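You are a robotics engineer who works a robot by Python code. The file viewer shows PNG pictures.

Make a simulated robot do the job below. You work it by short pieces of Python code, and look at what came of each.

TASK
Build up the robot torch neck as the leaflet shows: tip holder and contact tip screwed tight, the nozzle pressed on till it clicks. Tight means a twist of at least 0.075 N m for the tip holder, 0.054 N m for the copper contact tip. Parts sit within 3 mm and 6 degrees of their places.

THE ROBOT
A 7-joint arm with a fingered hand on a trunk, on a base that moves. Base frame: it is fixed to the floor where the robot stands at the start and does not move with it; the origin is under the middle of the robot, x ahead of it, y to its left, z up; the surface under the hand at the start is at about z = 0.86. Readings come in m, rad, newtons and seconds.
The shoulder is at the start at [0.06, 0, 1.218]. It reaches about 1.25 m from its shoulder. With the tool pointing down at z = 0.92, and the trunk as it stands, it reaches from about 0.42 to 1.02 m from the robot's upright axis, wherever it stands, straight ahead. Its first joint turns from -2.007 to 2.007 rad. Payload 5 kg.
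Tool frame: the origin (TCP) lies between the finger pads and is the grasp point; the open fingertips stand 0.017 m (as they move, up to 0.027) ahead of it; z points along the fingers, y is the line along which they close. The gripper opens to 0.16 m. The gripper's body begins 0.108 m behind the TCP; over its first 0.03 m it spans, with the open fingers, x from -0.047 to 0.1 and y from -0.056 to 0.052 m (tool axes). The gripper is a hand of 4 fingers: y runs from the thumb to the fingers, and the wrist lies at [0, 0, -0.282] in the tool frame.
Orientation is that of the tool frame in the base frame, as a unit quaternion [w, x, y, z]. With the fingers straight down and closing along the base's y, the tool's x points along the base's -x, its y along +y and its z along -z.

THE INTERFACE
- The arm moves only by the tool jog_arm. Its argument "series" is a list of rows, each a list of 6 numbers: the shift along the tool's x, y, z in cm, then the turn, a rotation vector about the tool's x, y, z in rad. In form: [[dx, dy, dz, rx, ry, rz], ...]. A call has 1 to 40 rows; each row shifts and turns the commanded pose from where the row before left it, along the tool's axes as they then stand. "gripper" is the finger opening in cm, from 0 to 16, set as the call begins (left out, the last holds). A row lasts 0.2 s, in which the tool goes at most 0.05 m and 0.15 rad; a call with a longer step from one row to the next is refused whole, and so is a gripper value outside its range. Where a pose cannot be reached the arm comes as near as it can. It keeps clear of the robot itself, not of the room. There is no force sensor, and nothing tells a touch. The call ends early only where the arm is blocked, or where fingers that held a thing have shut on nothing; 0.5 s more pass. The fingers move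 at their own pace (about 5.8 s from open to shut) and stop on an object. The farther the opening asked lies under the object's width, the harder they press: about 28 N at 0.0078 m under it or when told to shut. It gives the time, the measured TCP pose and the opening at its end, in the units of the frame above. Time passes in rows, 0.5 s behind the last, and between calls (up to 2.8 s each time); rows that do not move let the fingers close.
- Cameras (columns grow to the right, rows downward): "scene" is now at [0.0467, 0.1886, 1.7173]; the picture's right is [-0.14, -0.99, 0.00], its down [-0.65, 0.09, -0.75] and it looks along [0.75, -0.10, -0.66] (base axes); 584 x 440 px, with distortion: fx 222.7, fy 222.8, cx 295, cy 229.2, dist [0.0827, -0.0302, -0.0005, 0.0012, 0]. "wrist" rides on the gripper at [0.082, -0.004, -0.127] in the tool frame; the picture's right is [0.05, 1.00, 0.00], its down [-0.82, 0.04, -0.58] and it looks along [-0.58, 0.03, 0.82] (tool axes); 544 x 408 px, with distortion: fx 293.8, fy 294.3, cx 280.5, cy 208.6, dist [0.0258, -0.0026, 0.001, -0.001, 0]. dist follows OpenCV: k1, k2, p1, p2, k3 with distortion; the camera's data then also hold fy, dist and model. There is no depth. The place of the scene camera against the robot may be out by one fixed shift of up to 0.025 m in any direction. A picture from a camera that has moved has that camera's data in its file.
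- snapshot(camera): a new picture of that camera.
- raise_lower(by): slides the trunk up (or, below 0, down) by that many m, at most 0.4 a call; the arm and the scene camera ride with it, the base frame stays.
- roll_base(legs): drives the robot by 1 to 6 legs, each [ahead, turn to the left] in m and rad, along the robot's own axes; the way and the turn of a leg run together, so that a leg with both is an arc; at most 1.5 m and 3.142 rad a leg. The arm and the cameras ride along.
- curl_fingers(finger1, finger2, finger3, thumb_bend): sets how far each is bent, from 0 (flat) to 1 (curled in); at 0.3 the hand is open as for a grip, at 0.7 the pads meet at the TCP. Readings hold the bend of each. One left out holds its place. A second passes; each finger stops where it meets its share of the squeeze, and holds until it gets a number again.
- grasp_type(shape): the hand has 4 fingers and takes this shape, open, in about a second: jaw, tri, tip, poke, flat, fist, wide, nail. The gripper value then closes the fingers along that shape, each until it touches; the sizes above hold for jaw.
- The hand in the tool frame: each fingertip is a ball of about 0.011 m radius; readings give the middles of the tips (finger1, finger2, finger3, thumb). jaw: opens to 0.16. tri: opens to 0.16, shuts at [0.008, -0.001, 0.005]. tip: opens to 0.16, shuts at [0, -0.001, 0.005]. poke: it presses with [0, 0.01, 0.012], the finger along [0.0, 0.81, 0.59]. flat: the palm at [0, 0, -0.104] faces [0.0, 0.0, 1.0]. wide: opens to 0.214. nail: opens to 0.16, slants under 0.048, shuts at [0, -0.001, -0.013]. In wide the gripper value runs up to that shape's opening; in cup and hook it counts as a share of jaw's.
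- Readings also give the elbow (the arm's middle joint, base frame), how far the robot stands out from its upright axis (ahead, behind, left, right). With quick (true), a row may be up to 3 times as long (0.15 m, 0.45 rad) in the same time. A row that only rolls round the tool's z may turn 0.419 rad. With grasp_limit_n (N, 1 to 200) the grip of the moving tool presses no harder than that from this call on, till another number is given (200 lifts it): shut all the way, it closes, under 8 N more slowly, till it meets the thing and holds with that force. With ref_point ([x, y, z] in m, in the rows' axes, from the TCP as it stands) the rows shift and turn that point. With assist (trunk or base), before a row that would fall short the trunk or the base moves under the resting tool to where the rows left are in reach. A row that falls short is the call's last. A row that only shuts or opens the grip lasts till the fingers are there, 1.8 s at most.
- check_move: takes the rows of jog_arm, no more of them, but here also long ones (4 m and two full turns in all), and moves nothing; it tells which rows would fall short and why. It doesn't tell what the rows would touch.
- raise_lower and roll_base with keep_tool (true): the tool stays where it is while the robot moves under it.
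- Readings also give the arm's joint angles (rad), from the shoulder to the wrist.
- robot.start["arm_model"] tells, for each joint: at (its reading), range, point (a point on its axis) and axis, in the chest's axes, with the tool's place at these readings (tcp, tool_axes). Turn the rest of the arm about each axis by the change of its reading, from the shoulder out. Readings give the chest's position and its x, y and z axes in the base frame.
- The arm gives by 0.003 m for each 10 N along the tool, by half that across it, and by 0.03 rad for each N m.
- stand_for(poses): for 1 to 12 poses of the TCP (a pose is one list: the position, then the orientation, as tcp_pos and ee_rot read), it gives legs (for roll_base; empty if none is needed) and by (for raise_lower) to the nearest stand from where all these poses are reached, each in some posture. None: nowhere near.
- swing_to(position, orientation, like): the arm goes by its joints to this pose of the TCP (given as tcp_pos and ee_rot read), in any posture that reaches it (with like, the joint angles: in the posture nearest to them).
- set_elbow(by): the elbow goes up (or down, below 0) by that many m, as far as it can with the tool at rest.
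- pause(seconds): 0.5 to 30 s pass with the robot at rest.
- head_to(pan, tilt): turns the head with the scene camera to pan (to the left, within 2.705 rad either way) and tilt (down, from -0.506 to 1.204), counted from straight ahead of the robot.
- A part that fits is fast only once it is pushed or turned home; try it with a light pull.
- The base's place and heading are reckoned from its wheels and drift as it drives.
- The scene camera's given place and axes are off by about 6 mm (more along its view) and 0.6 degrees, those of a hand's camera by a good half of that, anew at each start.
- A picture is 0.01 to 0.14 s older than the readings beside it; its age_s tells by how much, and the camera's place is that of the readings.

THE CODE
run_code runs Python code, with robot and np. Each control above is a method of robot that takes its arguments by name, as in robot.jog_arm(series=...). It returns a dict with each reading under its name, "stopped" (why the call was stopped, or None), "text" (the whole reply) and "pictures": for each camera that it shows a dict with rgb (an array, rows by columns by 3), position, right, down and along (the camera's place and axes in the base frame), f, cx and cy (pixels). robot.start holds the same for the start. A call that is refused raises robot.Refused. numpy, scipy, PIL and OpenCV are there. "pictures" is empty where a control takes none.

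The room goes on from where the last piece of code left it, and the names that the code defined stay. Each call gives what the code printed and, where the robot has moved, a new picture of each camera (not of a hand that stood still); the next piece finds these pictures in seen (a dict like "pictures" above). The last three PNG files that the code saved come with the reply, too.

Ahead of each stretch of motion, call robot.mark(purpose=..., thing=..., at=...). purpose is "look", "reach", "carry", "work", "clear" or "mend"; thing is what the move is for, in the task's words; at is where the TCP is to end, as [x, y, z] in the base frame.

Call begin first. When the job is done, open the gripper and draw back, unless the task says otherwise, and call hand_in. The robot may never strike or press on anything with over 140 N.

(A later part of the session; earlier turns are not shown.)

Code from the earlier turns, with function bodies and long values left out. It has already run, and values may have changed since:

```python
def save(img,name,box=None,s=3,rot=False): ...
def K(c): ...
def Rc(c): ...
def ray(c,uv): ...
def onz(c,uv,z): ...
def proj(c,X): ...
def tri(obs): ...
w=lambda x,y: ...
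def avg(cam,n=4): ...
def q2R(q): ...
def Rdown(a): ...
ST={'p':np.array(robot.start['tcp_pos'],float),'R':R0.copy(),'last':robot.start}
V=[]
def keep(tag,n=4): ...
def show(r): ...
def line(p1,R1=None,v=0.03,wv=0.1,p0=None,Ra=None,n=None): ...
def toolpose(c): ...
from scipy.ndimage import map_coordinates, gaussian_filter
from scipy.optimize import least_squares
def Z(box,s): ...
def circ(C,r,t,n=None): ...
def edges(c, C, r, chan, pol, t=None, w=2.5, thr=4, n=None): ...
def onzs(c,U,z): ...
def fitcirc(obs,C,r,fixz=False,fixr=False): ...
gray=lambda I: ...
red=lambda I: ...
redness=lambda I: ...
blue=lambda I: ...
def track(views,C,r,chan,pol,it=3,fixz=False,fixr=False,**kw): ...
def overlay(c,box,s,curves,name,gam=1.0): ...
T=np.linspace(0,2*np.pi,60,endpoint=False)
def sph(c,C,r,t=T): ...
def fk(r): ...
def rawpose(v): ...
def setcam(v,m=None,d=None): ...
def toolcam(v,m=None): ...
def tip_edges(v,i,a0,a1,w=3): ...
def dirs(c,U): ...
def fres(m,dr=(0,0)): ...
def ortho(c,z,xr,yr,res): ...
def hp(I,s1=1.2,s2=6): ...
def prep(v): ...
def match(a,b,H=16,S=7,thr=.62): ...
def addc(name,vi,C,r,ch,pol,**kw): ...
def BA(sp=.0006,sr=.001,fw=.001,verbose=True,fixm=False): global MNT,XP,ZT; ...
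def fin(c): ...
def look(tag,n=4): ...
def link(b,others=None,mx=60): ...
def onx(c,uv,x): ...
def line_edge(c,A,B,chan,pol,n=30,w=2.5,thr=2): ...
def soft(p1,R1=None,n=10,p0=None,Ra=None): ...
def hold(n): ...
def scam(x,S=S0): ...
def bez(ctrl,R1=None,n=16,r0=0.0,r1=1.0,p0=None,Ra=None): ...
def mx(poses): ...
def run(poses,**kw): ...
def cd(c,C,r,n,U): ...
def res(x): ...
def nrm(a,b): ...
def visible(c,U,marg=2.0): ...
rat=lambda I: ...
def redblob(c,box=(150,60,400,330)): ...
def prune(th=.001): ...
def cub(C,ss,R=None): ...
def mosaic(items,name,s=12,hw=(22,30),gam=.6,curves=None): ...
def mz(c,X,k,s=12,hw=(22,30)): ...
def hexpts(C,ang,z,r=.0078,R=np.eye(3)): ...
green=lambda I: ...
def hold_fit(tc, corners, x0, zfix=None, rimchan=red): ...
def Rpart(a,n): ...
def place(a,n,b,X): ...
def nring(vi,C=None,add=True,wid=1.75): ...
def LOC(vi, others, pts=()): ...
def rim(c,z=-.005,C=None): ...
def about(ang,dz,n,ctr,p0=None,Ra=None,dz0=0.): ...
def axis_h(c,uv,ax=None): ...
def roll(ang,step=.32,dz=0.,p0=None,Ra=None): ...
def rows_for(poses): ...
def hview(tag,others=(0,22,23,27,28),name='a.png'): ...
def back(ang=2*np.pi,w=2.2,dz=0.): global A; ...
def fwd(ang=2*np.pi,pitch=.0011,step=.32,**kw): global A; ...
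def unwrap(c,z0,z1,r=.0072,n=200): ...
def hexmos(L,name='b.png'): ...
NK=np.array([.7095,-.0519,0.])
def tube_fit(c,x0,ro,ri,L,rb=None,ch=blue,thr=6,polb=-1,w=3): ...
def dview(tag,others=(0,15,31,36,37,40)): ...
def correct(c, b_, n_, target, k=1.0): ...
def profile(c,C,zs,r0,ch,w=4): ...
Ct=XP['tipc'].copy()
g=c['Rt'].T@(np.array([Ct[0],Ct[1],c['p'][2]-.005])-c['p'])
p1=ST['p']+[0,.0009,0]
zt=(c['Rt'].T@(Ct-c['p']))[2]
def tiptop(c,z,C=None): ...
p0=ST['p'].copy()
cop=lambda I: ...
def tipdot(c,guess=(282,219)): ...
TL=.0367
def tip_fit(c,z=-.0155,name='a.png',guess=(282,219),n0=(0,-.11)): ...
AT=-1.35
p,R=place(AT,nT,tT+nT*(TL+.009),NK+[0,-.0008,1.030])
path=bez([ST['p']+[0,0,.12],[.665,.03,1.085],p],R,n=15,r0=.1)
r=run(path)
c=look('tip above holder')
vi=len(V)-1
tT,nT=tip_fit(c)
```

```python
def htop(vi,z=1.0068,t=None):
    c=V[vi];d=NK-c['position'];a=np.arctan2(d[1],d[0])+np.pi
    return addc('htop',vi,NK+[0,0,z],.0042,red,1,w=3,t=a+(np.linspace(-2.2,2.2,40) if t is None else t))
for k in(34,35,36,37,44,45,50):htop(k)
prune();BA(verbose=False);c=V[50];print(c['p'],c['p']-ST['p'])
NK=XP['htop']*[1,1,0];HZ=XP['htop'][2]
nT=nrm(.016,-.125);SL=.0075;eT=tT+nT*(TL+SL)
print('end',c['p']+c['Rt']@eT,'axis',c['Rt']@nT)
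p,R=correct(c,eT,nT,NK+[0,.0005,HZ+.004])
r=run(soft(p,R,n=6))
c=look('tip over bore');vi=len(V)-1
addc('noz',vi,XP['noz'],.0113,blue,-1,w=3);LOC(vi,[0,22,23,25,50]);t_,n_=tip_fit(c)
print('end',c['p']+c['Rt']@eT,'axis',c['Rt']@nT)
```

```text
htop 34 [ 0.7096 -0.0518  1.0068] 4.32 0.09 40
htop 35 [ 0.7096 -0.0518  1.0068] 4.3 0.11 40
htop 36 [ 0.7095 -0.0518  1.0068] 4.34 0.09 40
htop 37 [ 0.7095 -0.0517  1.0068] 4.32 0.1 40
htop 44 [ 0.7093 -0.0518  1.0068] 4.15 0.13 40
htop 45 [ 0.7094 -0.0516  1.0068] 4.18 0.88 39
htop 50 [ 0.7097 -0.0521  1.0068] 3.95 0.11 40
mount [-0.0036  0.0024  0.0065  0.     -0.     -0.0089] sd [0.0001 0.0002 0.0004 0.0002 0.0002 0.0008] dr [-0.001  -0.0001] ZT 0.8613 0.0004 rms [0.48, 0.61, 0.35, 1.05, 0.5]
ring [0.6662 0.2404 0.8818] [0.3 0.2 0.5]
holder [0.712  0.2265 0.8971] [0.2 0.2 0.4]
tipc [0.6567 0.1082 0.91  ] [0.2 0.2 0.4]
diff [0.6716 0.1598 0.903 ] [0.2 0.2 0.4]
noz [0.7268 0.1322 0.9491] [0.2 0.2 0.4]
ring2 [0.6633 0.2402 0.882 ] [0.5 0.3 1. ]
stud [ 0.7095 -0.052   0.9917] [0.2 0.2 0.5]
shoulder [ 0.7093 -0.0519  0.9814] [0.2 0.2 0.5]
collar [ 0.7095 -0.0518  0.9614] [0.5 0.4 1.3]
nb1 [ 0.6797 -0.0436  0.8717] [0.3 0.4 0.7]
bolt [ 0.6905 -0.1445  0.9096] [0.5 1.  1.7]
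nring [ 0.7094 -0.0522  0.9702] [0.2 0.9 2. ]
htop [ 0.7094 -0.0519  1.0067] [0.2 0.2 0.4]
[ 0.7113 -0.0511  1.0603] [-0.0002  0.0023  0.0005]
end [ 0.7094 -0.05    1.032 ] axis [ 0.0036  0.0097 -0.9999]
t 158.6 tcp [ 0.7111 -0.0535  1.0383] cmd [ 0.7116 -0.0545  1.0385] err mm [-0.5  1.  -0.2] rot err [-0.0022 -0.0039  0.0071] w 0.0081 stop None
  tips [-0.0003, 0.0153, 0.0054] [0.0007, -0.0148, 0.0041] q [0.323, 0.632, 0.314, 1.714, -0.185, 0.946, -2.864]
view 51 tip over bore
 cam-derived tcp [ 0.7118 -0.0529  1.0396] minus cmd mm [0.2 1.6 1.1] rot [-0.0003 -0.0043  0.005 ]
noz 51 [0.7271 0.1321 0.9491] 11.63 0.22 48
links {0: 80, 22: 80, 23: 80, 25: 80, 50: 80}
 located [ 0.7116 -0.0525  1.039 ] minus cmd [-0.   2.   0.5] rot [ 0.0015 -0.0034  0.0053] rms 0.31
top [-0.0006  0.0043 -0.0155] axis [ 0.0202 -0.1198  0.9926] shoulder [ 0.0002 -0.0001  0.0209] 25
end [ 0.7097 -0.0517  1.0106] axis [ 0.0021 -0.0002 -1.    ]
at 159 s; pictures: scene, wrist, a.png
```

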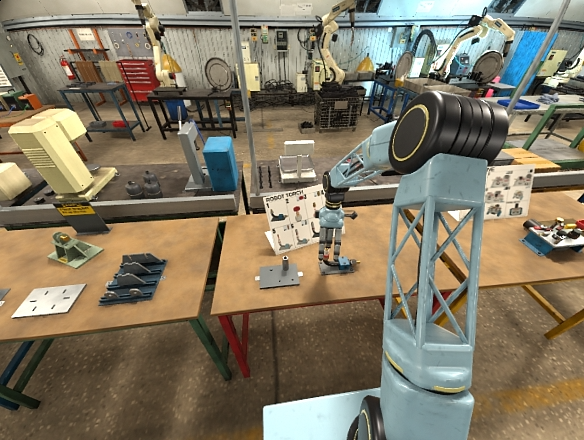

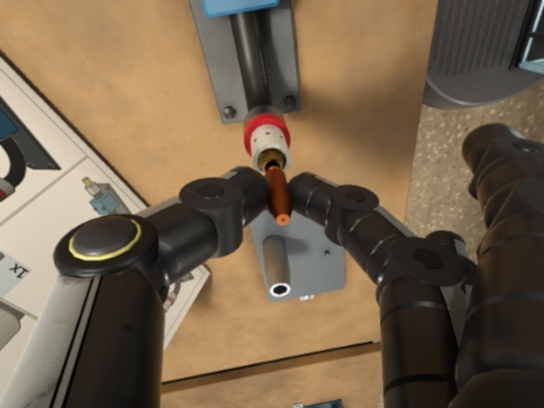

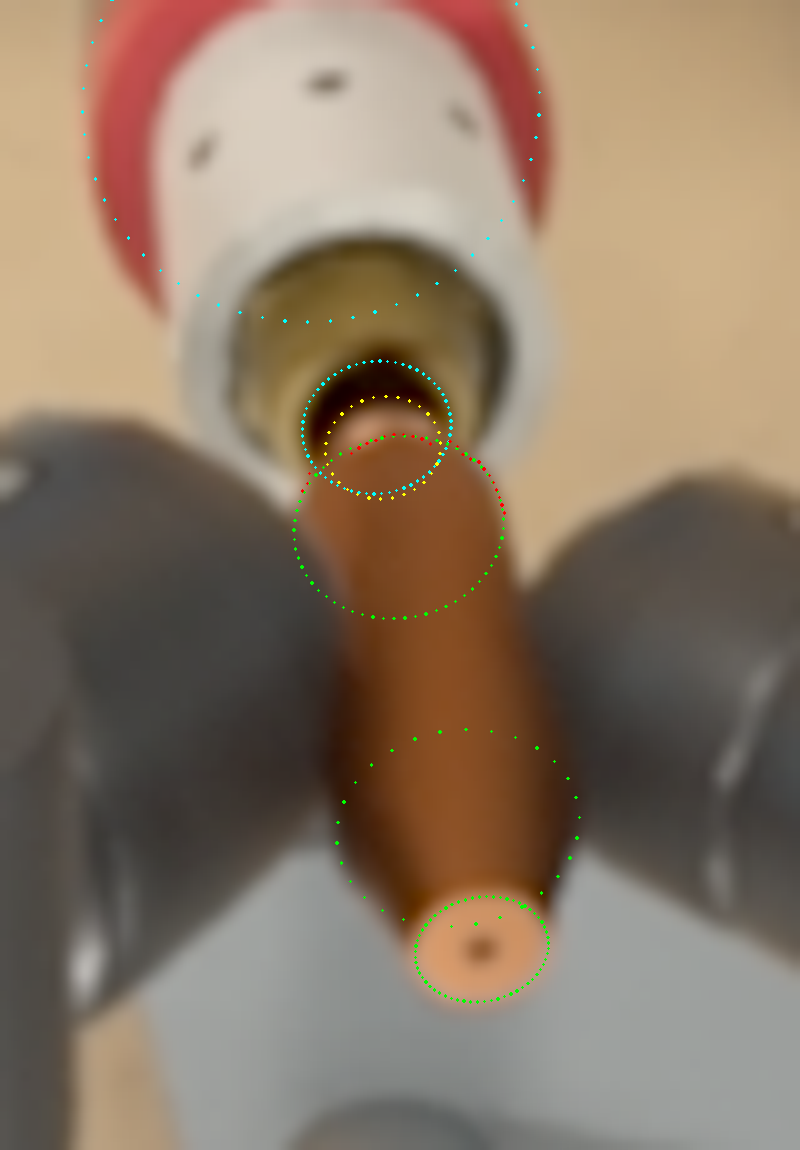

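```python
TH=[]
def tview(tag,others=(0,22,23,25,50,51),guess=None,fit=False):
    c=look(tag,6);vi=len(V)-1;tc=toolcam(c)
    u=proj(c,XP['noz'])[0]
    if 235<u[0]<330 and 250<u[1]<380: addc('noz',vi,XP['noz'],.0113,blue,-1,w=3)
    LOC(vi,list(others))
    if guess is None: guess=proj(c,NK+[0,0,TH[-1]])[0]
    u=tipdot(c,guess);h=axis_h(c,u);TH.append(h[2]);print('dot',u,'tip top on axis',h)
    if fit: tip_fit(c,z=(c['Rt'].T@(h-c['p']))[2],guess=u,n0=(c['Rt'].T@[0,0,-1.])[:2])
    overlay(c,(230,125,320,240),10,[(proj(c,circ(NK+[0,0,HZ],.0061,T)),'cyan'),(proj(c,circ(NK+[0,0,.961],.016,T)),'cyan'),(proj(c,circ(NK+[0,0,h[2]-TL],.00575,T[::2])),'lime')],'a.png',.6)
    return c
p1=ST['p']+[-.0001,-.0005,0]
r=run([(p1,ST['R'])]+soft(p1+[0,0,-.0075],n=5,p0=p1))
c=tview('tip in bore',guess=(282,219),fit=True)
```

```text
t 159.9 tcp [ 0.712  -0.0533  1.032 ] cmd [ 0.7115 -0.055   1.031 ] err mm [0.5 1.7 1. ] rot err [-0.0022 -0.0039  0.0071] w 0.0079 stop None
  tips [-0.0003, 0.0153, 0.0054] [0.0007, -0.0148, 0.0041] q [0.323, 0.639, 0.312, 1.719, -0.188, 0.934, -2.862]
view 52 tip in bore
 cam-derived tcp [ 0.7109 -0.053   1.0326] minus cmd mm [-0.7  2.   1.6] rot [ 0.0008 -0.002   0.0067]
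noz 52 [0.7257 0.1322 0.9491] 11.59 0.28 48
links {0: 80, 22: 80, 23: 80, 25: 80, 50: 80, 51: 80}
 located [ 0.7115 -0.0527  1.0322] minus cmd [0.  2.3 1.2] rot [ 0.0012 -0.0035  0.0052] rms 0.3
dot [282.6 220.3] tip top on axis [ 0.7094 -0.0519  1.0487]
top [-0.0006  0.0042 -0.0161] axis [ 0.032  -0.1222  0.992 ] shoulder [ 0.0006 -0.0003  0.0203] 27
at 160 s; pictures: scene, wrist, a.png
```

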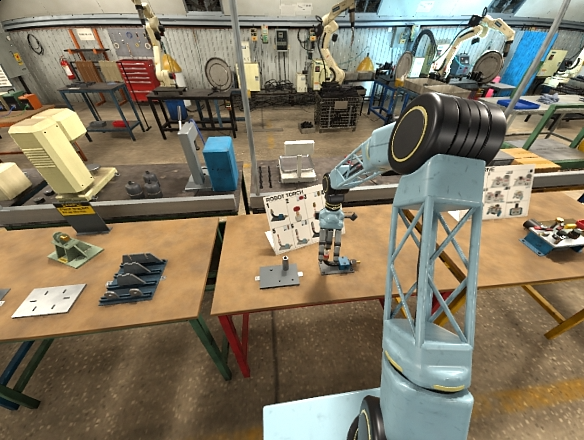

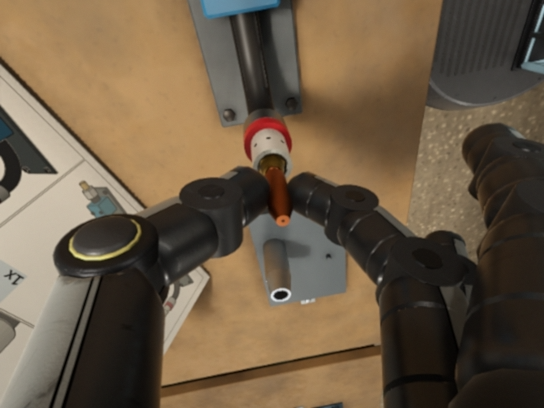

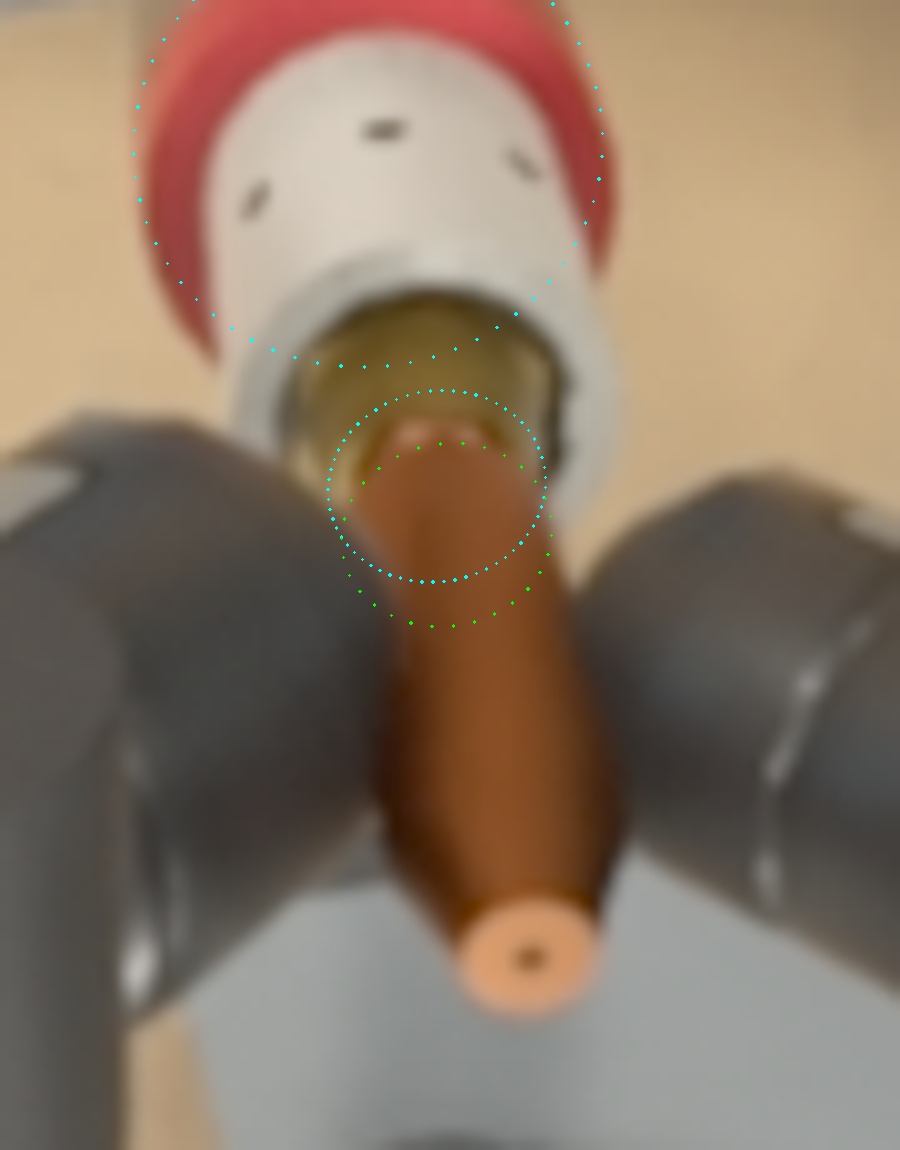

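```python
robot.mark(purpose='work',thing='copper contact tip',at=[.7094,-.0519,1.027])
path=about(3.1,-.0007,23,[.7094,-.0542],dz0=-.0006)
path=[(p+np.array([0,.0007,0])*min(1,(i+1)/10),R) for i,(p,R) in enumerate(path)];print(mx(path))
r=run(path,grasp_limit_n=12)
c=tview('tip half turn',others=(0,15,26,31,37,40))
if not r['stopped'] and TH[-1]<TH[0]+.0005 and r['width']>.006:
    r=run(about(3.1,-.0006,23,[.7094,-.0535]));A=AT+6.2
    c=tview('tip one turn',others=(0,22,27,29,33,52))
```

```text
(23, np.float64(0.062387176688846545), np.float64(0.14090909090909087))
t 164.9 tcp [ 0.7083 -0.0525  1.0308] cmd [ 0.7072 -0.0528  1.0297] err mm [1.1 0.3 1.1] rot err [-0.0018  0.0006  0.001 ] w 0.0079 stop None
  tips [-0.0003, 0.0153, 0.0054] [-0.0004, -0.0138, 0.0026] q [-0.311, 0.56, -0.483, 1.92, 0.394, 0.623, -0.225]
view 53 tip half turn
 cam-derived tcp [ 0.7068 -0.0526  1.031 ] minus cmd mm [-0.5  0.2  1.3] rot [-0.0012 -0.0021  0.0012]
links {0: 68, 15: 80, 26: 80, 31: 80, 37: 80, 40: 80}
 located [ 0.7069 -0.0519  1.031 ] minus cmd [-0.4  0.9  1.3] rot [ 0.0005 -0.0025  0.0017] rms 0.21
dot [283.5 220.4] tip top on axis [ 0.7092 -0.0519  1.0485]
t 169.7 tcp [ 0.7118 -0.0545  1.0315] cmd [ 0.7116 -0.0541  1.0291] err mm [ 0.2 -0.4  2.4] rot err [-0.0065 -0.0033  0.0109] w 0.0079 stop None
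  tips [-0.0003, 0.0153, 0.0054] [0.0002, -0.0137, 0.0038] q [-0.658, 1.004, -1.18, 1.714, 0.939, 1.265, 2.471]
view 54 tip one turn
 cam-derived tcp [ 0.7119 -0.0512  1.0317] minus cmd mm [0.3 2.9 2.6] rot [-0.004   0.0004  0.0086]
noz 54 [0.7274 0.1343 0.9491] 11.61 0.24 48
links {0: 80, 22: 80, 27: 80, 29: 80, 33: 80, 52: 80}
 located [ 0.7118 -0.0526  1.0309] minus cmd [0.2 1.5 1.9] rot [-0.0032 -0.0002  0.0112] rms 0.28
dot [282.8 220.5] tip top on axis [ 0.7096 -0.0519  1.0476]
at 170 s; pictures: scene, wrist, a.png
```

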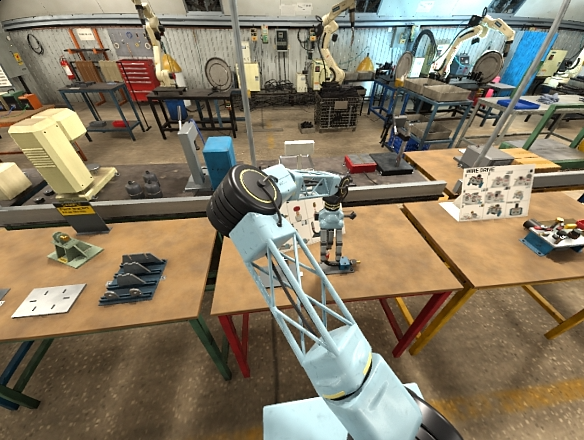

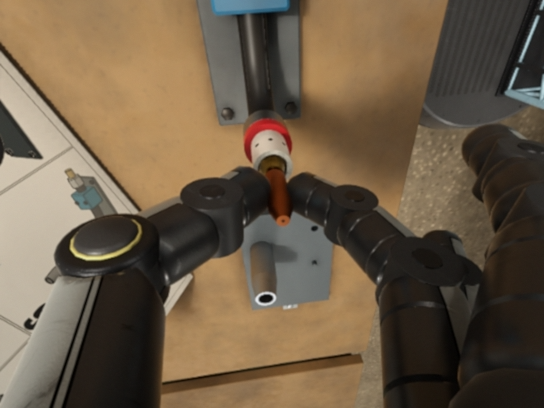

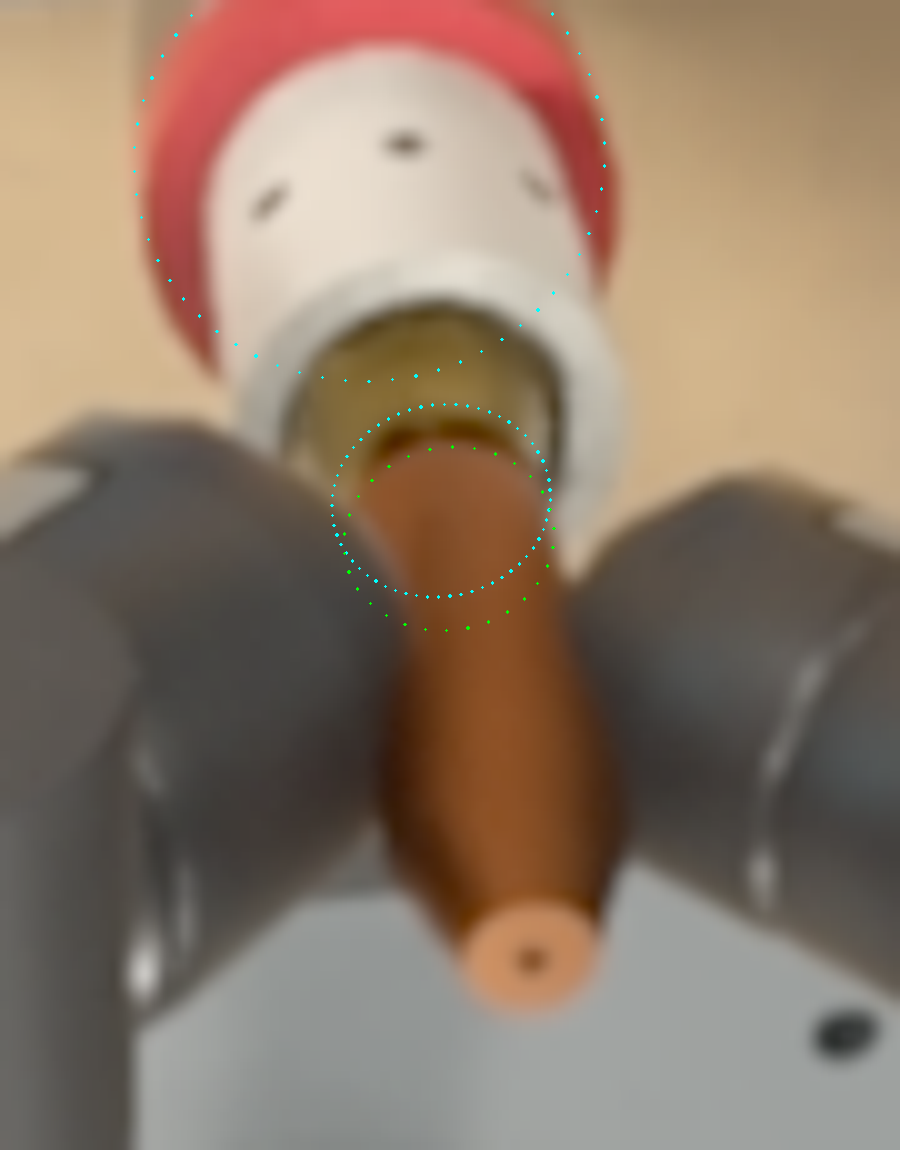

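```python
p1=np.array([.7096,-.0534,1.0305])
path=[(ST['p']+[0,0,.0014],ST['R'])]*3
path+=line(p1,Rdown(A),n=3,p0=path[-1][0])+roll(-2*np.pi,.38,p0=p1,Ra=Rdown(A))
print(mx(path),robot.check_move(series=rows_for(path))['text'])
r=run(path,gripper=2.1);A-=2*np.pi
c=tview('tip, wound back',others=(0,22,28,29,33,52))
print('axis in tool',c['Rt'].T@(NK+[0,0,c['p'][2]-.005]-c['p']))
```

```text
(24, np.float64(0.14000000000000648), np.float64(0.3751990816987242)) every row is in reach
fingertips at the last pose, as now bent (base frame): [[0.613, -0.071, 1.028], [0.695, -0.051, 1.026], [0.619, -0.011, 1.028], [0.724, -0.055, 1.028]]
t 175.1 tcp [ 0.7102 -0.0531  1.0326] cmd [ 0.7096 -0.0534  1.0305] err mm [0.6 0.3 2.1] rot err [-0.0058 -0.0024  0.0145] w 0.0217 stop None
  tips [-0.0007, 0.0209, 0.0062] [0.0002, -0.023, 0.0036] q [0.293, 0.576, 0.279, 1.82, -0.225, 0.773, -2.911]
view 55 tip, wound back
 cam-derived tcp [ 0.7085 -0.051   1.0338] minus cmd mm [-1.1  2.4  3.3] rot [-0.0044 -0.0021  0.0128]
noz 55 [0.7262 0.1343 0.9491] 11.6 0.23 48
links {0: 80, 22: 80, 28: 80, 29: 80, 33: 80, 52: 80}
 located [ 0.7094 -0.0518  1.0327] minus cmd [-0.2  1.6  2.2] rot [-0.0044 -0.0017  0.0139] rms 0.31
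dot [273.1 217. ] tip top on axis [ 0.7094 -0.0519  1.0477]
axis in tool [ 0.0001 -0.      0.005 ]
at 175 s; pictures: scene, wrist, a.png
```

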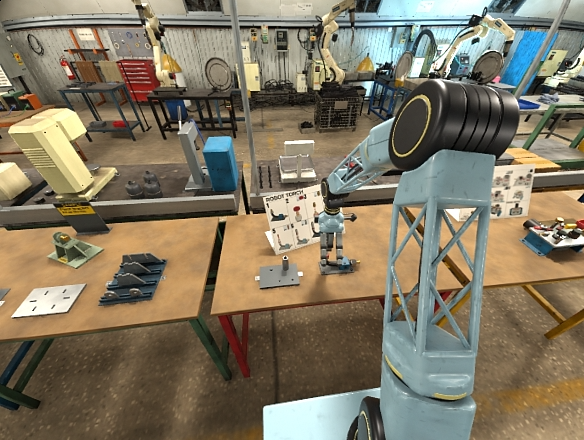

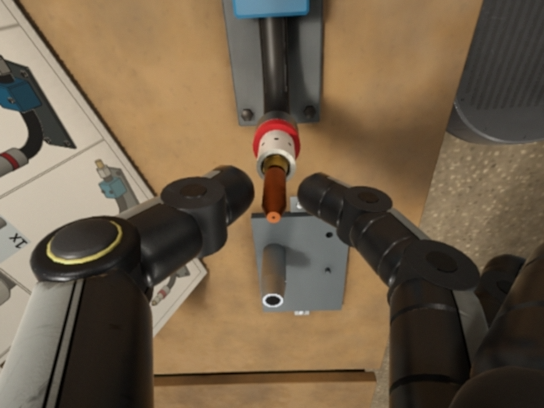

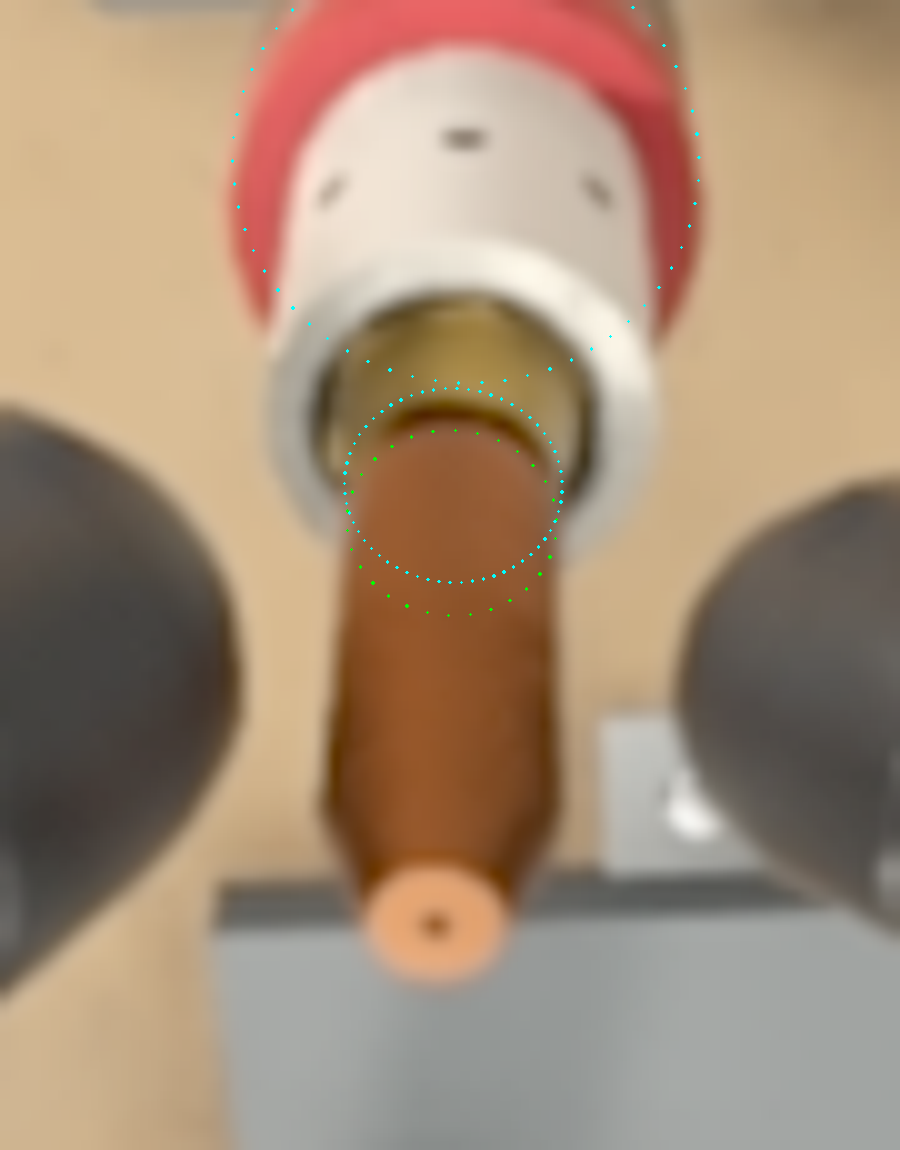

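```python
OT=(0,22,29,33,54,55)
r=run(hold(1),gripper=0,grasp_limit_n=12)
r=fwd(pitch=.0012)
c=tview('tip two turns',others=OT);print('axis in tool',c['Rt'].T@(NK+[0,0,c['p'][2]-.005]-c['p']))
if not r['stopped'] and TH[-1]<1.0470:
    r=back(w=2.1)
    c=tview('tip, wound back 2',others=OT);g=c['Rt'].T@(NK+[0,0,c['p'][2]-.005]-c['p']);print('axis in tool',g)
    if abs(g[0])<.001:
        r=run(hold(1),gripper=0,grasp_limit_n=12)
        r=fwd(pitch=.0012)
        c=tview('tip three turns',others=OT);print('axis in tool',c['Rt'].T@(NK+[0,0,c['p'][2]-.005]-c['p']))
print(np.round(TH,4))
```

```text
t 176.6 tcp [ 0.7102 -0.0528  1.0321] cmd [ 0.7096 -0.0534  1.0305] err mm [0.6 0.6 1.6] rot err [-0.003  -0.0026  0.0088] w 0.0066 stop None
  tips [-0.0004, 0.0126, 0.0055] [0.0007, -0.0166, 0.0038] q [0.291, 0.576, 0.279, 1.82, -0.222, 0.773, -2.909]
t 181.2 tcp [ 0.7104 -0.053   1.031 ] cmd [ 0.7096 -0.0534  1.0293] err mm [0.8 0.4 1.7] rot err [0.0002 0.0028 0.0047] w 0.0071 stop None
  tips [-0.0004, 0.0126, 0.0055] [0.0007, -0.0166, 0.0038] q [-0.679, 0.901, -1.117, 1.817, 0.935, 1.068, 2.468]
view 56 tip two turns
 cam-derived tcp [ 0.7103 -0.0519  1.0313] minus cmd mm [0.7 1.5 2. ] rot [0.0012 0.0035 0.0027]
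noz 56 [0.7271 0.132  0.9491] 11.65 0.16 48
links {0: 80, 22: 80, 29: 80, 33: 80, 54: 80, 55: 80}
 located [ 0.7098 -0.0518  1.031 ] minus cmd [0.2 1.6 1.7] rot [0.0022 0.0011 0.0029] rms 0.31
dot [274.3 217.6] tip top on axis [ 0.7094 -0.0519  1.0464]
axis in tool [0.0002 0.0004 0.005 ]
t 187.1 tcp [ 0.7115 -0.0538  1.0296] cmd [ 0.7096 -0.0534  1.0293] err mm [ 1.9 -0.4  0.3] rot err [0.0015 0.0013 0.0131] w 0.02 stop None
  tips [0.0001, 0.0218, 0.0072] [0.0003, -0.0234, 0.0036] q [0.356, 0.592, 0.36, 1.817, -0.279, 0.785, -2.871]
view 57 tip, wound back 2
 cam-derived tcp [ 0.7103 -0.0526  1.0307] minus cmd mm [0.7 0.8 1.4] rot [0.0035 0.0012 0.0127]
noz 57 [0.727  0.1323 0.9491] 11.59 0.26 48
links {0: 80, 22: 80, 29: 80, 33: 80, 54: 80, 55: 80}
 located [ 0.7103 -0.0527  1.0307] minus cmd [0.7 0.7 1.4] rot [0.0033 0.0017 0.0136] rms 0.29
dot [275.3 219.8] tip top on axis [ 0.7094 -0.0519  1.0465]
axis in tool [-0.0006  0.0009  0.005 ]
t 188.6 tcp [ 0.7111 -0.0533  1.0293] cmd [ 0.7096 -0.0534  1.0293] err mm [1.5 0.1 0. ] rot err [0.003  0.0026 0.0088] w 0.0068 stop None
  tips [0.0, 0.0131, 0.0059] [-0.0004, -0.0164, 0.0037] q [0.354, 0.592, 0.358, 1.817, -0.276, 0.784, -2.868]
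t 194.1 tcp [ 0.7091 -0.053   1.0293] cmd [ 0.7096 -0.0534  1.0281] err mm [-0.5  0.4  1.2] rot err [-0.0013  0.0015  0.0103] w 0.0065 stop None
  tips [0.0, 0.0131, 0.0059] [-0.0004, -0.0164, 0.0037] q [-0.67, 0.885, -1.093, 1.819, 0.913, 1.047, 2.475]
view 58 tip three turns
 cam-derived tcp [ 0.7099 -0.0516  1.0293] minus cmd mm [0.3 1.8 1.2] rot [-0.0025  0.0028  0.0099]
noz 58 [0.7273 0.1307 0.9491] 11.5 0.29 48
links {0: 80, 22: 80, 29: 80, 33: 80, 54: 80, 55: 80}
 located [ 0.7095 -0.0517  1.0298] minus cmd [-0.1  1.7  1.7] rot [0.0002 0.0032 0.0109] rms 0.29
dot [273.1 217.6] tip top on axis [ 0.7096 -0.0519  1.0453]
axis in tool [0.0003 0.     0.005 ]
[1.0487 1.0485 1.0476 1.0477 1.0464 1.0465 1.0453]
at 194 s; pictures: scene, wrist, a.png
```

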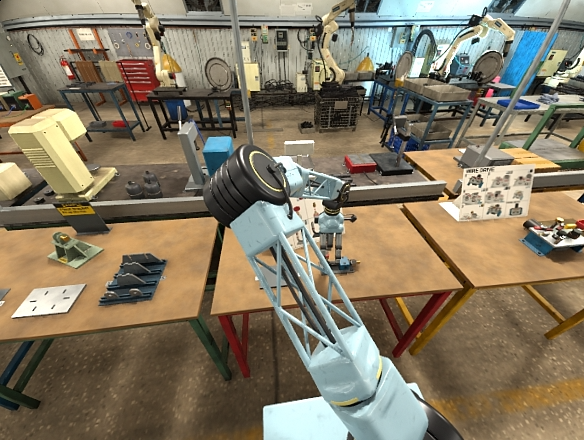

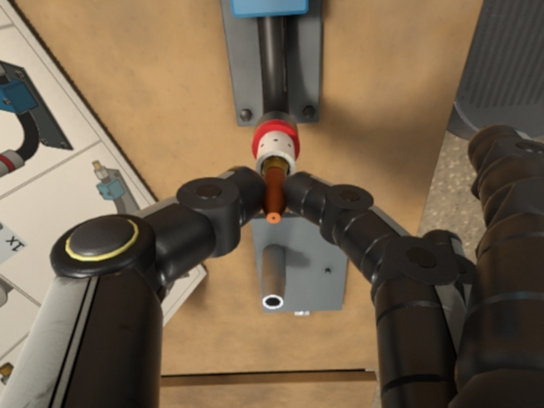

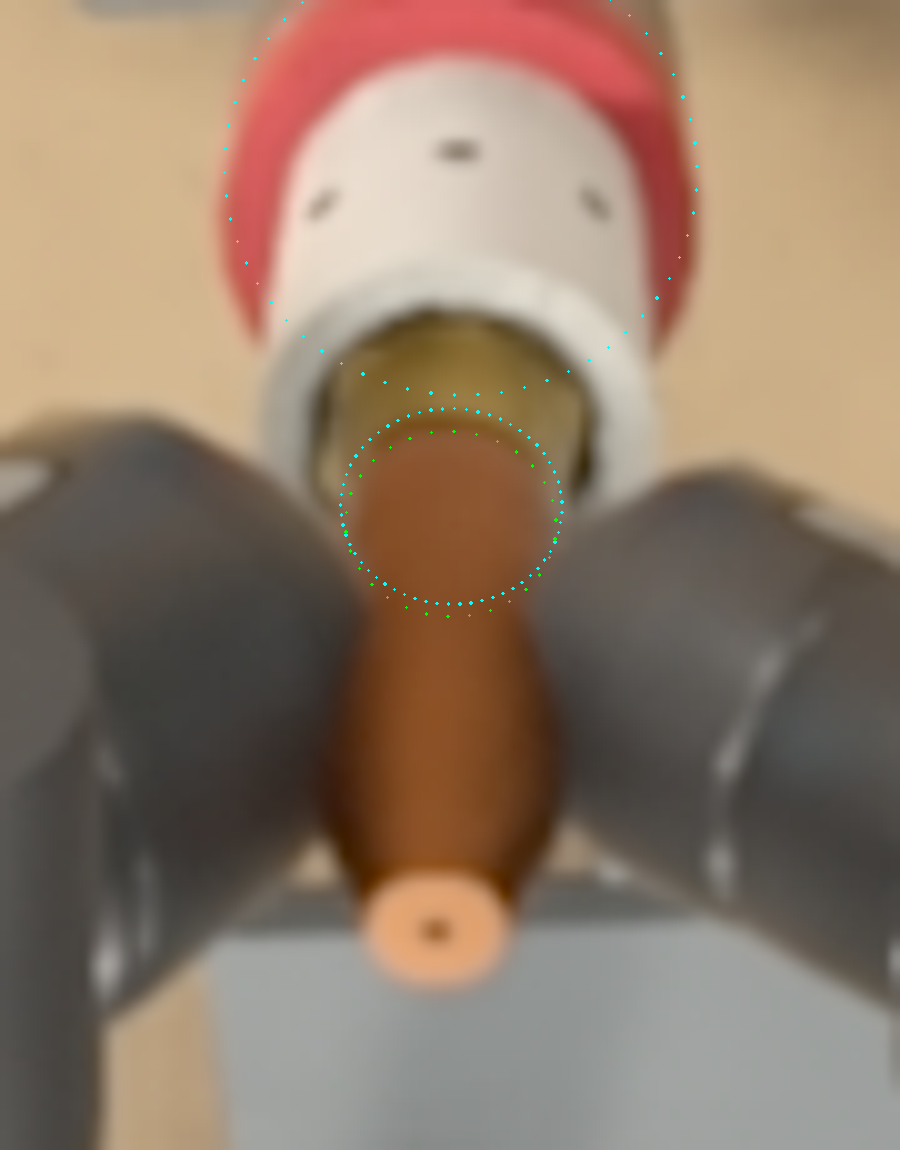

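```python
r=back(w=2.1)
c=tview('tip, wound back 3',others=OT);g=c['Rt'].T@(NK+[0,0,c['p'][2]-.005]-c['p']);print('axis in tool',g)
if abs(g[0])<.001:
    r=run(hold(1),gripper=0,grasp_limit_n=16)
    r=fwd(pitch=.0011)
    c=tview('tip four turns',others=OT);print('axis in tool',c['Rt'].T@(NK+[0,0,c['p'][2]-.005]-c['p']))
print(np.round(TH,4))
```

```text
t 200.2 tcp [ 0.7098 -0.0539  1.0306] cmd [ 0.7096 -0.0534  1.0281] err mm [ 0.2 -0.5  2.5] rot err [0.0015 0.0013 0.0103] w 0.023 stop None
  tips [-0.0001, 0.0212, 0.006] [-0.0002, -0.0231, 0.0047] q [0.38, 0.597, 0.393, 1.817, -0.307, 0.789, -2.843]
view 59 tip, wound back 3
 cam-derived tcp [ 0.7108 -0.0524  1.0318] minus cmd mm [1.2 1.  3.7] rot [0.0018 0.0016 0.009 ]
noz 59 [0.7278 0.1318 0.9491] 11.62 0.24 48
links {0: 80, 22: 80, 29: 80, 33: 80, 54: 80, 55: 80}
 located [ 0.7098 -0.0516  1.0313] minus cmd [0.2 1.8 3.2] rot [0.0027 0.0018 0.0091] rms 0.31
dot [274.2 215.4] tip top on axis [ 0.7094 -0.0519  1.0453]
axis in tool [0.0004 0.0004 0.005 ]
t 201.7 tcp [ 0.7094 -0.0524  1.0301] cmd [ 0.7096 -0.0534  1.0281] err mm [-0.2  1.   2. ] rot err [0.0015 0.0013 0.0103] w 0.0086 stop None
  tips [-0.0002, 0.0136, 0.0051] [0.0003, -0.0152, 0.0039] q [0.38, 0.599, 0.393, 1.817, -0.307, 0.789, -2.843]
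t 206.3 tcp [ 0.7106 -0.0518  1.0286] cmd [ 0.7096 -0.0534  1.027 ] err mm [1.  1.6 1.6] rot err [-0.003  -0.0026  0.0088] w 0.0085 stop None
  tips [0.0, 0.0133, 0.0044] [0.0003, -0.0152, 0.0039] q [-0.667, 0.876, -1.084, 1.824, 0.911, 1.031, 2.478]
view 60 tip four turns
 cam-derived tcp [ 0.7099 -0.0524  1.0295] minus cmd mm [0.3 1.  2.5] rot [-0.0039 -0.0025  0.0081]
noz 60 [0.7268 0.1318 0.9491] 11.58 0.2 48
links {0: 80, 22: 80, 29: 80, 33: 80, 54: 80, 55: 80}
 located [ 0.7099 -0.0519  1.0292] minus cmd [0.3 1.5 2.2] rot [-0.003  -0.0044  0.0092] rms 0.31
dot [274.4 216.8] tip top on axis [ 0.7093 -0.0519  1.0439]
axis in tool [0.0001 0.0005 0.005 ]
[1.0487 1.0485 1.0476 1.0477 1.0464 1.0465 1.0453 1.0453 1.0439]
at 206 s; pictures: scene, wrist, a.png
```

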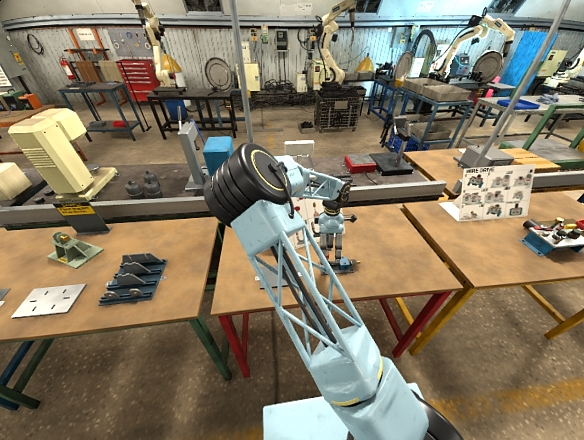

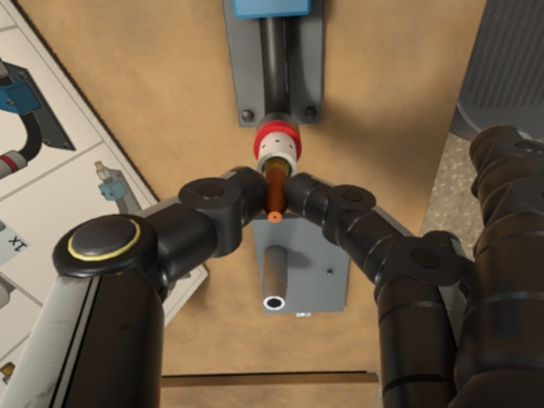

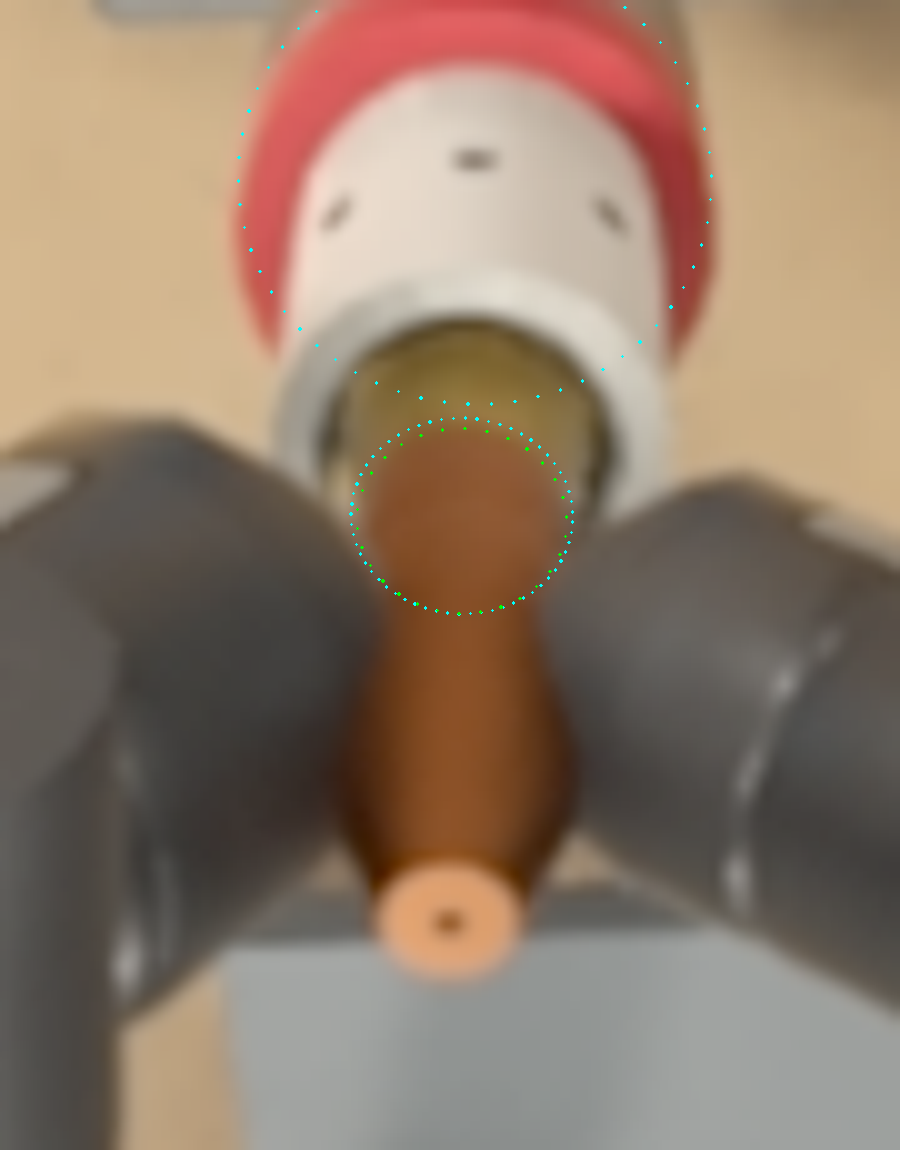

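```python
r=back(A+1.0,w=2.1,dz=-.001)
c=tview('tip, wound back 4',others=OT);g=c['Rt'].T@(NK+[0,0,c['p'][2]-.005]-c['p']);print('axis in tool',g)
if abs(g[0])<.001:
    r=run(hold(1),gripper=0,grasp_limit_n=26)
    c=tview('tip gripped hard',others=OT)
    r=fwd(1.0,pitch=0,step=.15)
    c=tview('tip twisted',others=(0,1,15,22,55));print('axis in tool',c['Rt'].T@(NK+[0,0,c['p'][2]-.005]-c['p']))
print(np.round(TH,4),A)
```

```text
t 211.6 tcp [ 0.7097 -0.0529  1.028 ] cmd [ 0.7096 -0.0534  1.026 ] err mm [0.1 0.5 2. ] rot err [-0.0053 -0.0029  0.0239] w 0.0204 stop None
  tips [-0.0004, 0.0205, 0.0069] [0.0005, -0.0236, 0.0038] q [0.304, 0.585, 0.293, 1.822, -0.239, 0.766, -2.477]
view 61 tip, wound back 4
 cam-derived tcp [ 0.7096 -0.0523  1.0283] minus cmd mm [0.  1.1 2.3] rot [-0.0059 -0.0005  0.0214]
links {0: 80, 22: 80, 29: 80, 33: 80, 54: 80, 55: 80}
 located [ 0.7099 -0.0523  1.0276] minus cmd [0.3 1.1 1.6] rot [-0.0032 -0.002   0.0199] rms 0.28
dot [274.5 219.3] tip top on axis [ 0.7094 -0.0519  1.044 ]
axis in tool [-0.      0.0006  0.005 ]
t 213.1 tcp [ 0.7099 -0.0527  1.0264] cmd [ 0.7096 -0.0534  1.026 ] err mm [0.3 0.7 0.4] rot err [0.    0.    0.015] w 0.0073 stop None
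  tips [0.0002, 0.0135, 0.0055] [-0.0003, -0.0155, 0.0032] q [0.304, 0.586, 0.291, 1.822, -0.236, 0.766, -2.473]
view 62 tip gripped hard
 cam-derived tcp [ 0.71   -0.0513  1.0269] minus cmd mm [0.4 2.1 0.9] rot [-0.0032 -0.0008  0.0158]
links {0: 80, 22: 80, 29: 80, 33: 80, 54: 80, 55: 80}
 located [ 0.7096 -0.0521  1.0267] minus cmd [0.  1.3 0.7] rot [-0.0016 -0.0002  0.0153] rms 0.3
dot [274.  220.6] tip top on axis [ 0.7093 -0.0519  1.0441]
t 214.9 tcp [ 0.7071 -0.053   1.0274] cmd [ 0.7096 -0.0534  1.026 ] err mm [-2.5  0.4  1.4] rot err [0.002 0.002 0.012] w 0.007 stop None
  tips [0.0, 0.012, 0.0058] [-0.0003, -0.0155, 0.0032] q [0.117, 0.565, 0.045, 1.826, -0.033, 0.752, -1.637]
view 63 tip twisted
 cam-derived tcp [ 0.707  -0.0516  1.0279] minus cmd mm [-2.6  1.8  1.9] rot [ 0.0031 -0.0007  0.0112]
links {0: 42, 1: 17, 15: 56, 22: 16, 55: 9}
 located [ 0.7068 -0.0521  1.027 ] minus cmd [-2.8  1.3  1. ] rot [ 0.0036 -0.0005  0.0112] rms 0.21
dot [273.4 225. ] tip top on axis [ 0.7094 -0.0519  1.0442]
axis in tool [-0.0026  0.0002  0.005 ]
[1.0487 1.0485 1.0476 1.0477 1.0464 1.0465 1.0453 1.0453 1.0439 1.044
 1.0441 1.0442] 0.0
at 215 s; pictures: scene, wrist, a.png
```

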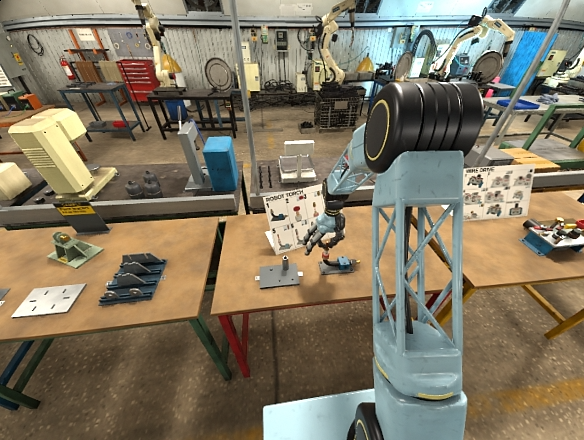

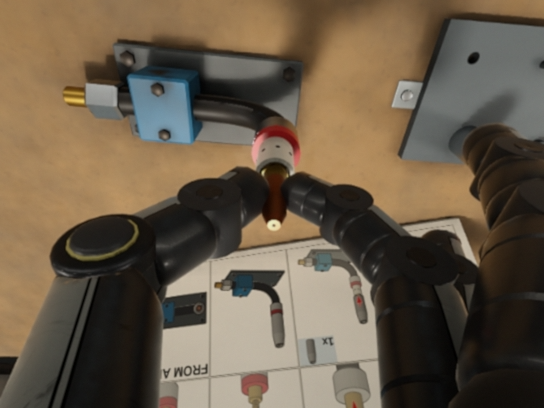

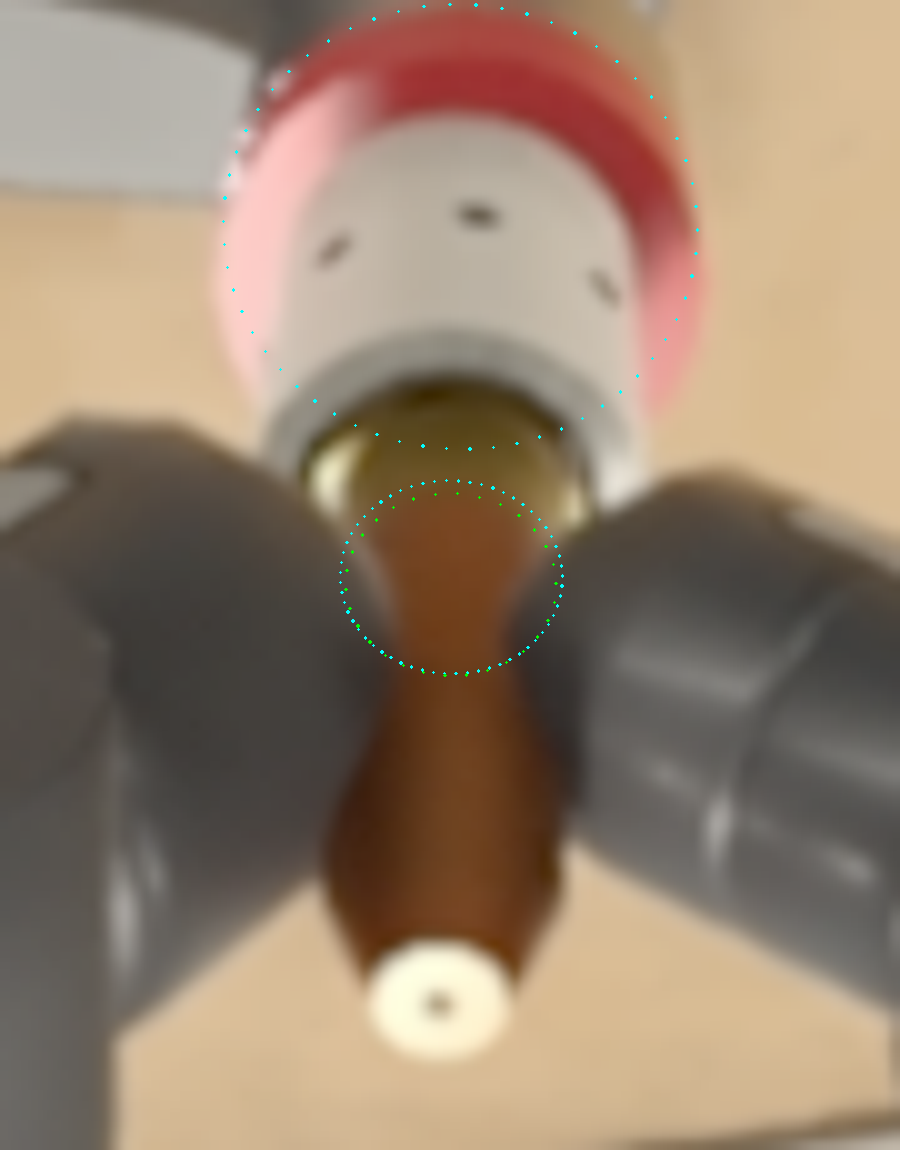

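```python
robot.mark(purpose='clear',thing='copper contact tip',at=[.7096,-.0534,1.072])
r=run(hold(3)+line(ST['p']+[0,0,.046],n=5),gripper=3.9)
c=tview('tip done',others=(0,1,15,63),guess=proj(toolcam(V[-1]),[0,0,.029])[0]);save(c['rgb'],'b.png',(235,110,315,200),10)
N=XP['noz'].copy();AN=0.;nN=nrm(0,-.055)
pN,RN=place(AN,nN,[0,-.0005,.005],[N[0]+.0004,N[1]-.0005,.9145])
robot.mark(purpose='reach',thing='nozzle',at=[float(x) for x in pN])
path=bez([[.715,.05,1.085],pN+[0,0,.16],pN+[0,0,.045]],RN,n=12)
print(mx(path),[tuple(np.round(p,3).tolist()) for p,R in path])
r=run(path)
c=look('above nozzle');vi=len(V)-1
addc('noz',vi,N,.0108,blue,-1,w=3.5,thr=8);LOC(vi,[0,1,2,46,63]);print('nozzle axis in tool',c['Rt'].T@(np.array([N[0],N[1],c['p'][2]-.005])-c['p']))
overlay(c,(200,100,350,240),8,[(proj(c,circ(N,.0108,T)),'cyan'),(proj(c,circ([N[0],N[1],.8733],.0148,T)),'cyan')],'a.png',.7)
```

```text
t 218.0 tcp [ 0.7087 -0.0519  1.0742] cmd [ 0.7096 -0.0534  1.072 ] err mm [-0.9  1.5  2.2] rot err [ 0.002 -0.002  0.012] w 0.0378 stop None
  tips [0.0004, 0.0301, 0.0067] [-0.0003, -0.0322, 0.004] q [0.124, 0.506, 0.052, 1.799, -0.033, 0.833, -1.637]
view 64 tip done
 cam-derived tcp [ 0.7099 -0.0531  1.0744] minus cmd mm [0.3 0.3 2.4] rot [ 0.0031 -0.0049  0.0106]
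links {0: 80, 1: 56, 15: 65, 63: 80}
 located [ 0.7092 -0.0533  1.0742] minus cmd [-0.4  0.1  2.2] rot [ 0.0022 -0.0048  0.0105] rms 0.19
dot [277.2 170. ] tip top on axis [ 0.7094 -0.0519  1.044 ]
(12, np.float64(2.957571688478244), np.float64(0.005691603551547733)) [(0.71, -0.047, 1.073), (0.711, -0.031, 1.075), (0.713, -0.007, 1.076), (0.715, 0.022, 1.077), (0.718, 0.051, 1.074), (0.72, 0.078, 1.066), (0.723, 0.1, 1.053), (0.725, 0.116, 1.033), (0.726, 0.126, 1.011), (0.727, 0.131, 0.988), (0.727, 0.132, 0.971), (0.727, 0.132, 0.965)]
t 220.8 tcp [0.7255 0.1323 0.966 ] cmd [0.7272 0.1319 0.9645] err mm [-1.7  0.4  1.5] rot err [-0.005   0.0037  0.0121] w 0.0378 stop None
  tips [0.0004, 0.0301, 0.0067] [-0.0003, -0.0322, 0.004] q [-0.11, 0.689, 0.091, 1.766, -0.012, 0.682, -1.396]
view 65 above nozzle
 cam-derived tcp [0.7254 0.1342 0.9662] minus cmd mm [-1.8  2.2  1.6] rot [-0.0033  0.0025  0.013 ]
noz 65 [0.7273 0.1332 0.9491] 11.03 0.13 48
links {0: 76, 1: 41, 2: 28, 46: 21, 63: 17}
 located [0.7245 0.1331 0.967 ] minus cmd [-2.7  1.2  2.5] rot [-0.0034  0.0037  0.0127] rms 0.19
nozzle axis in tool [-0.0023 -0.0012  0.0049]
at 221 s; pictures: scene, wrist, b.png, a.png
```

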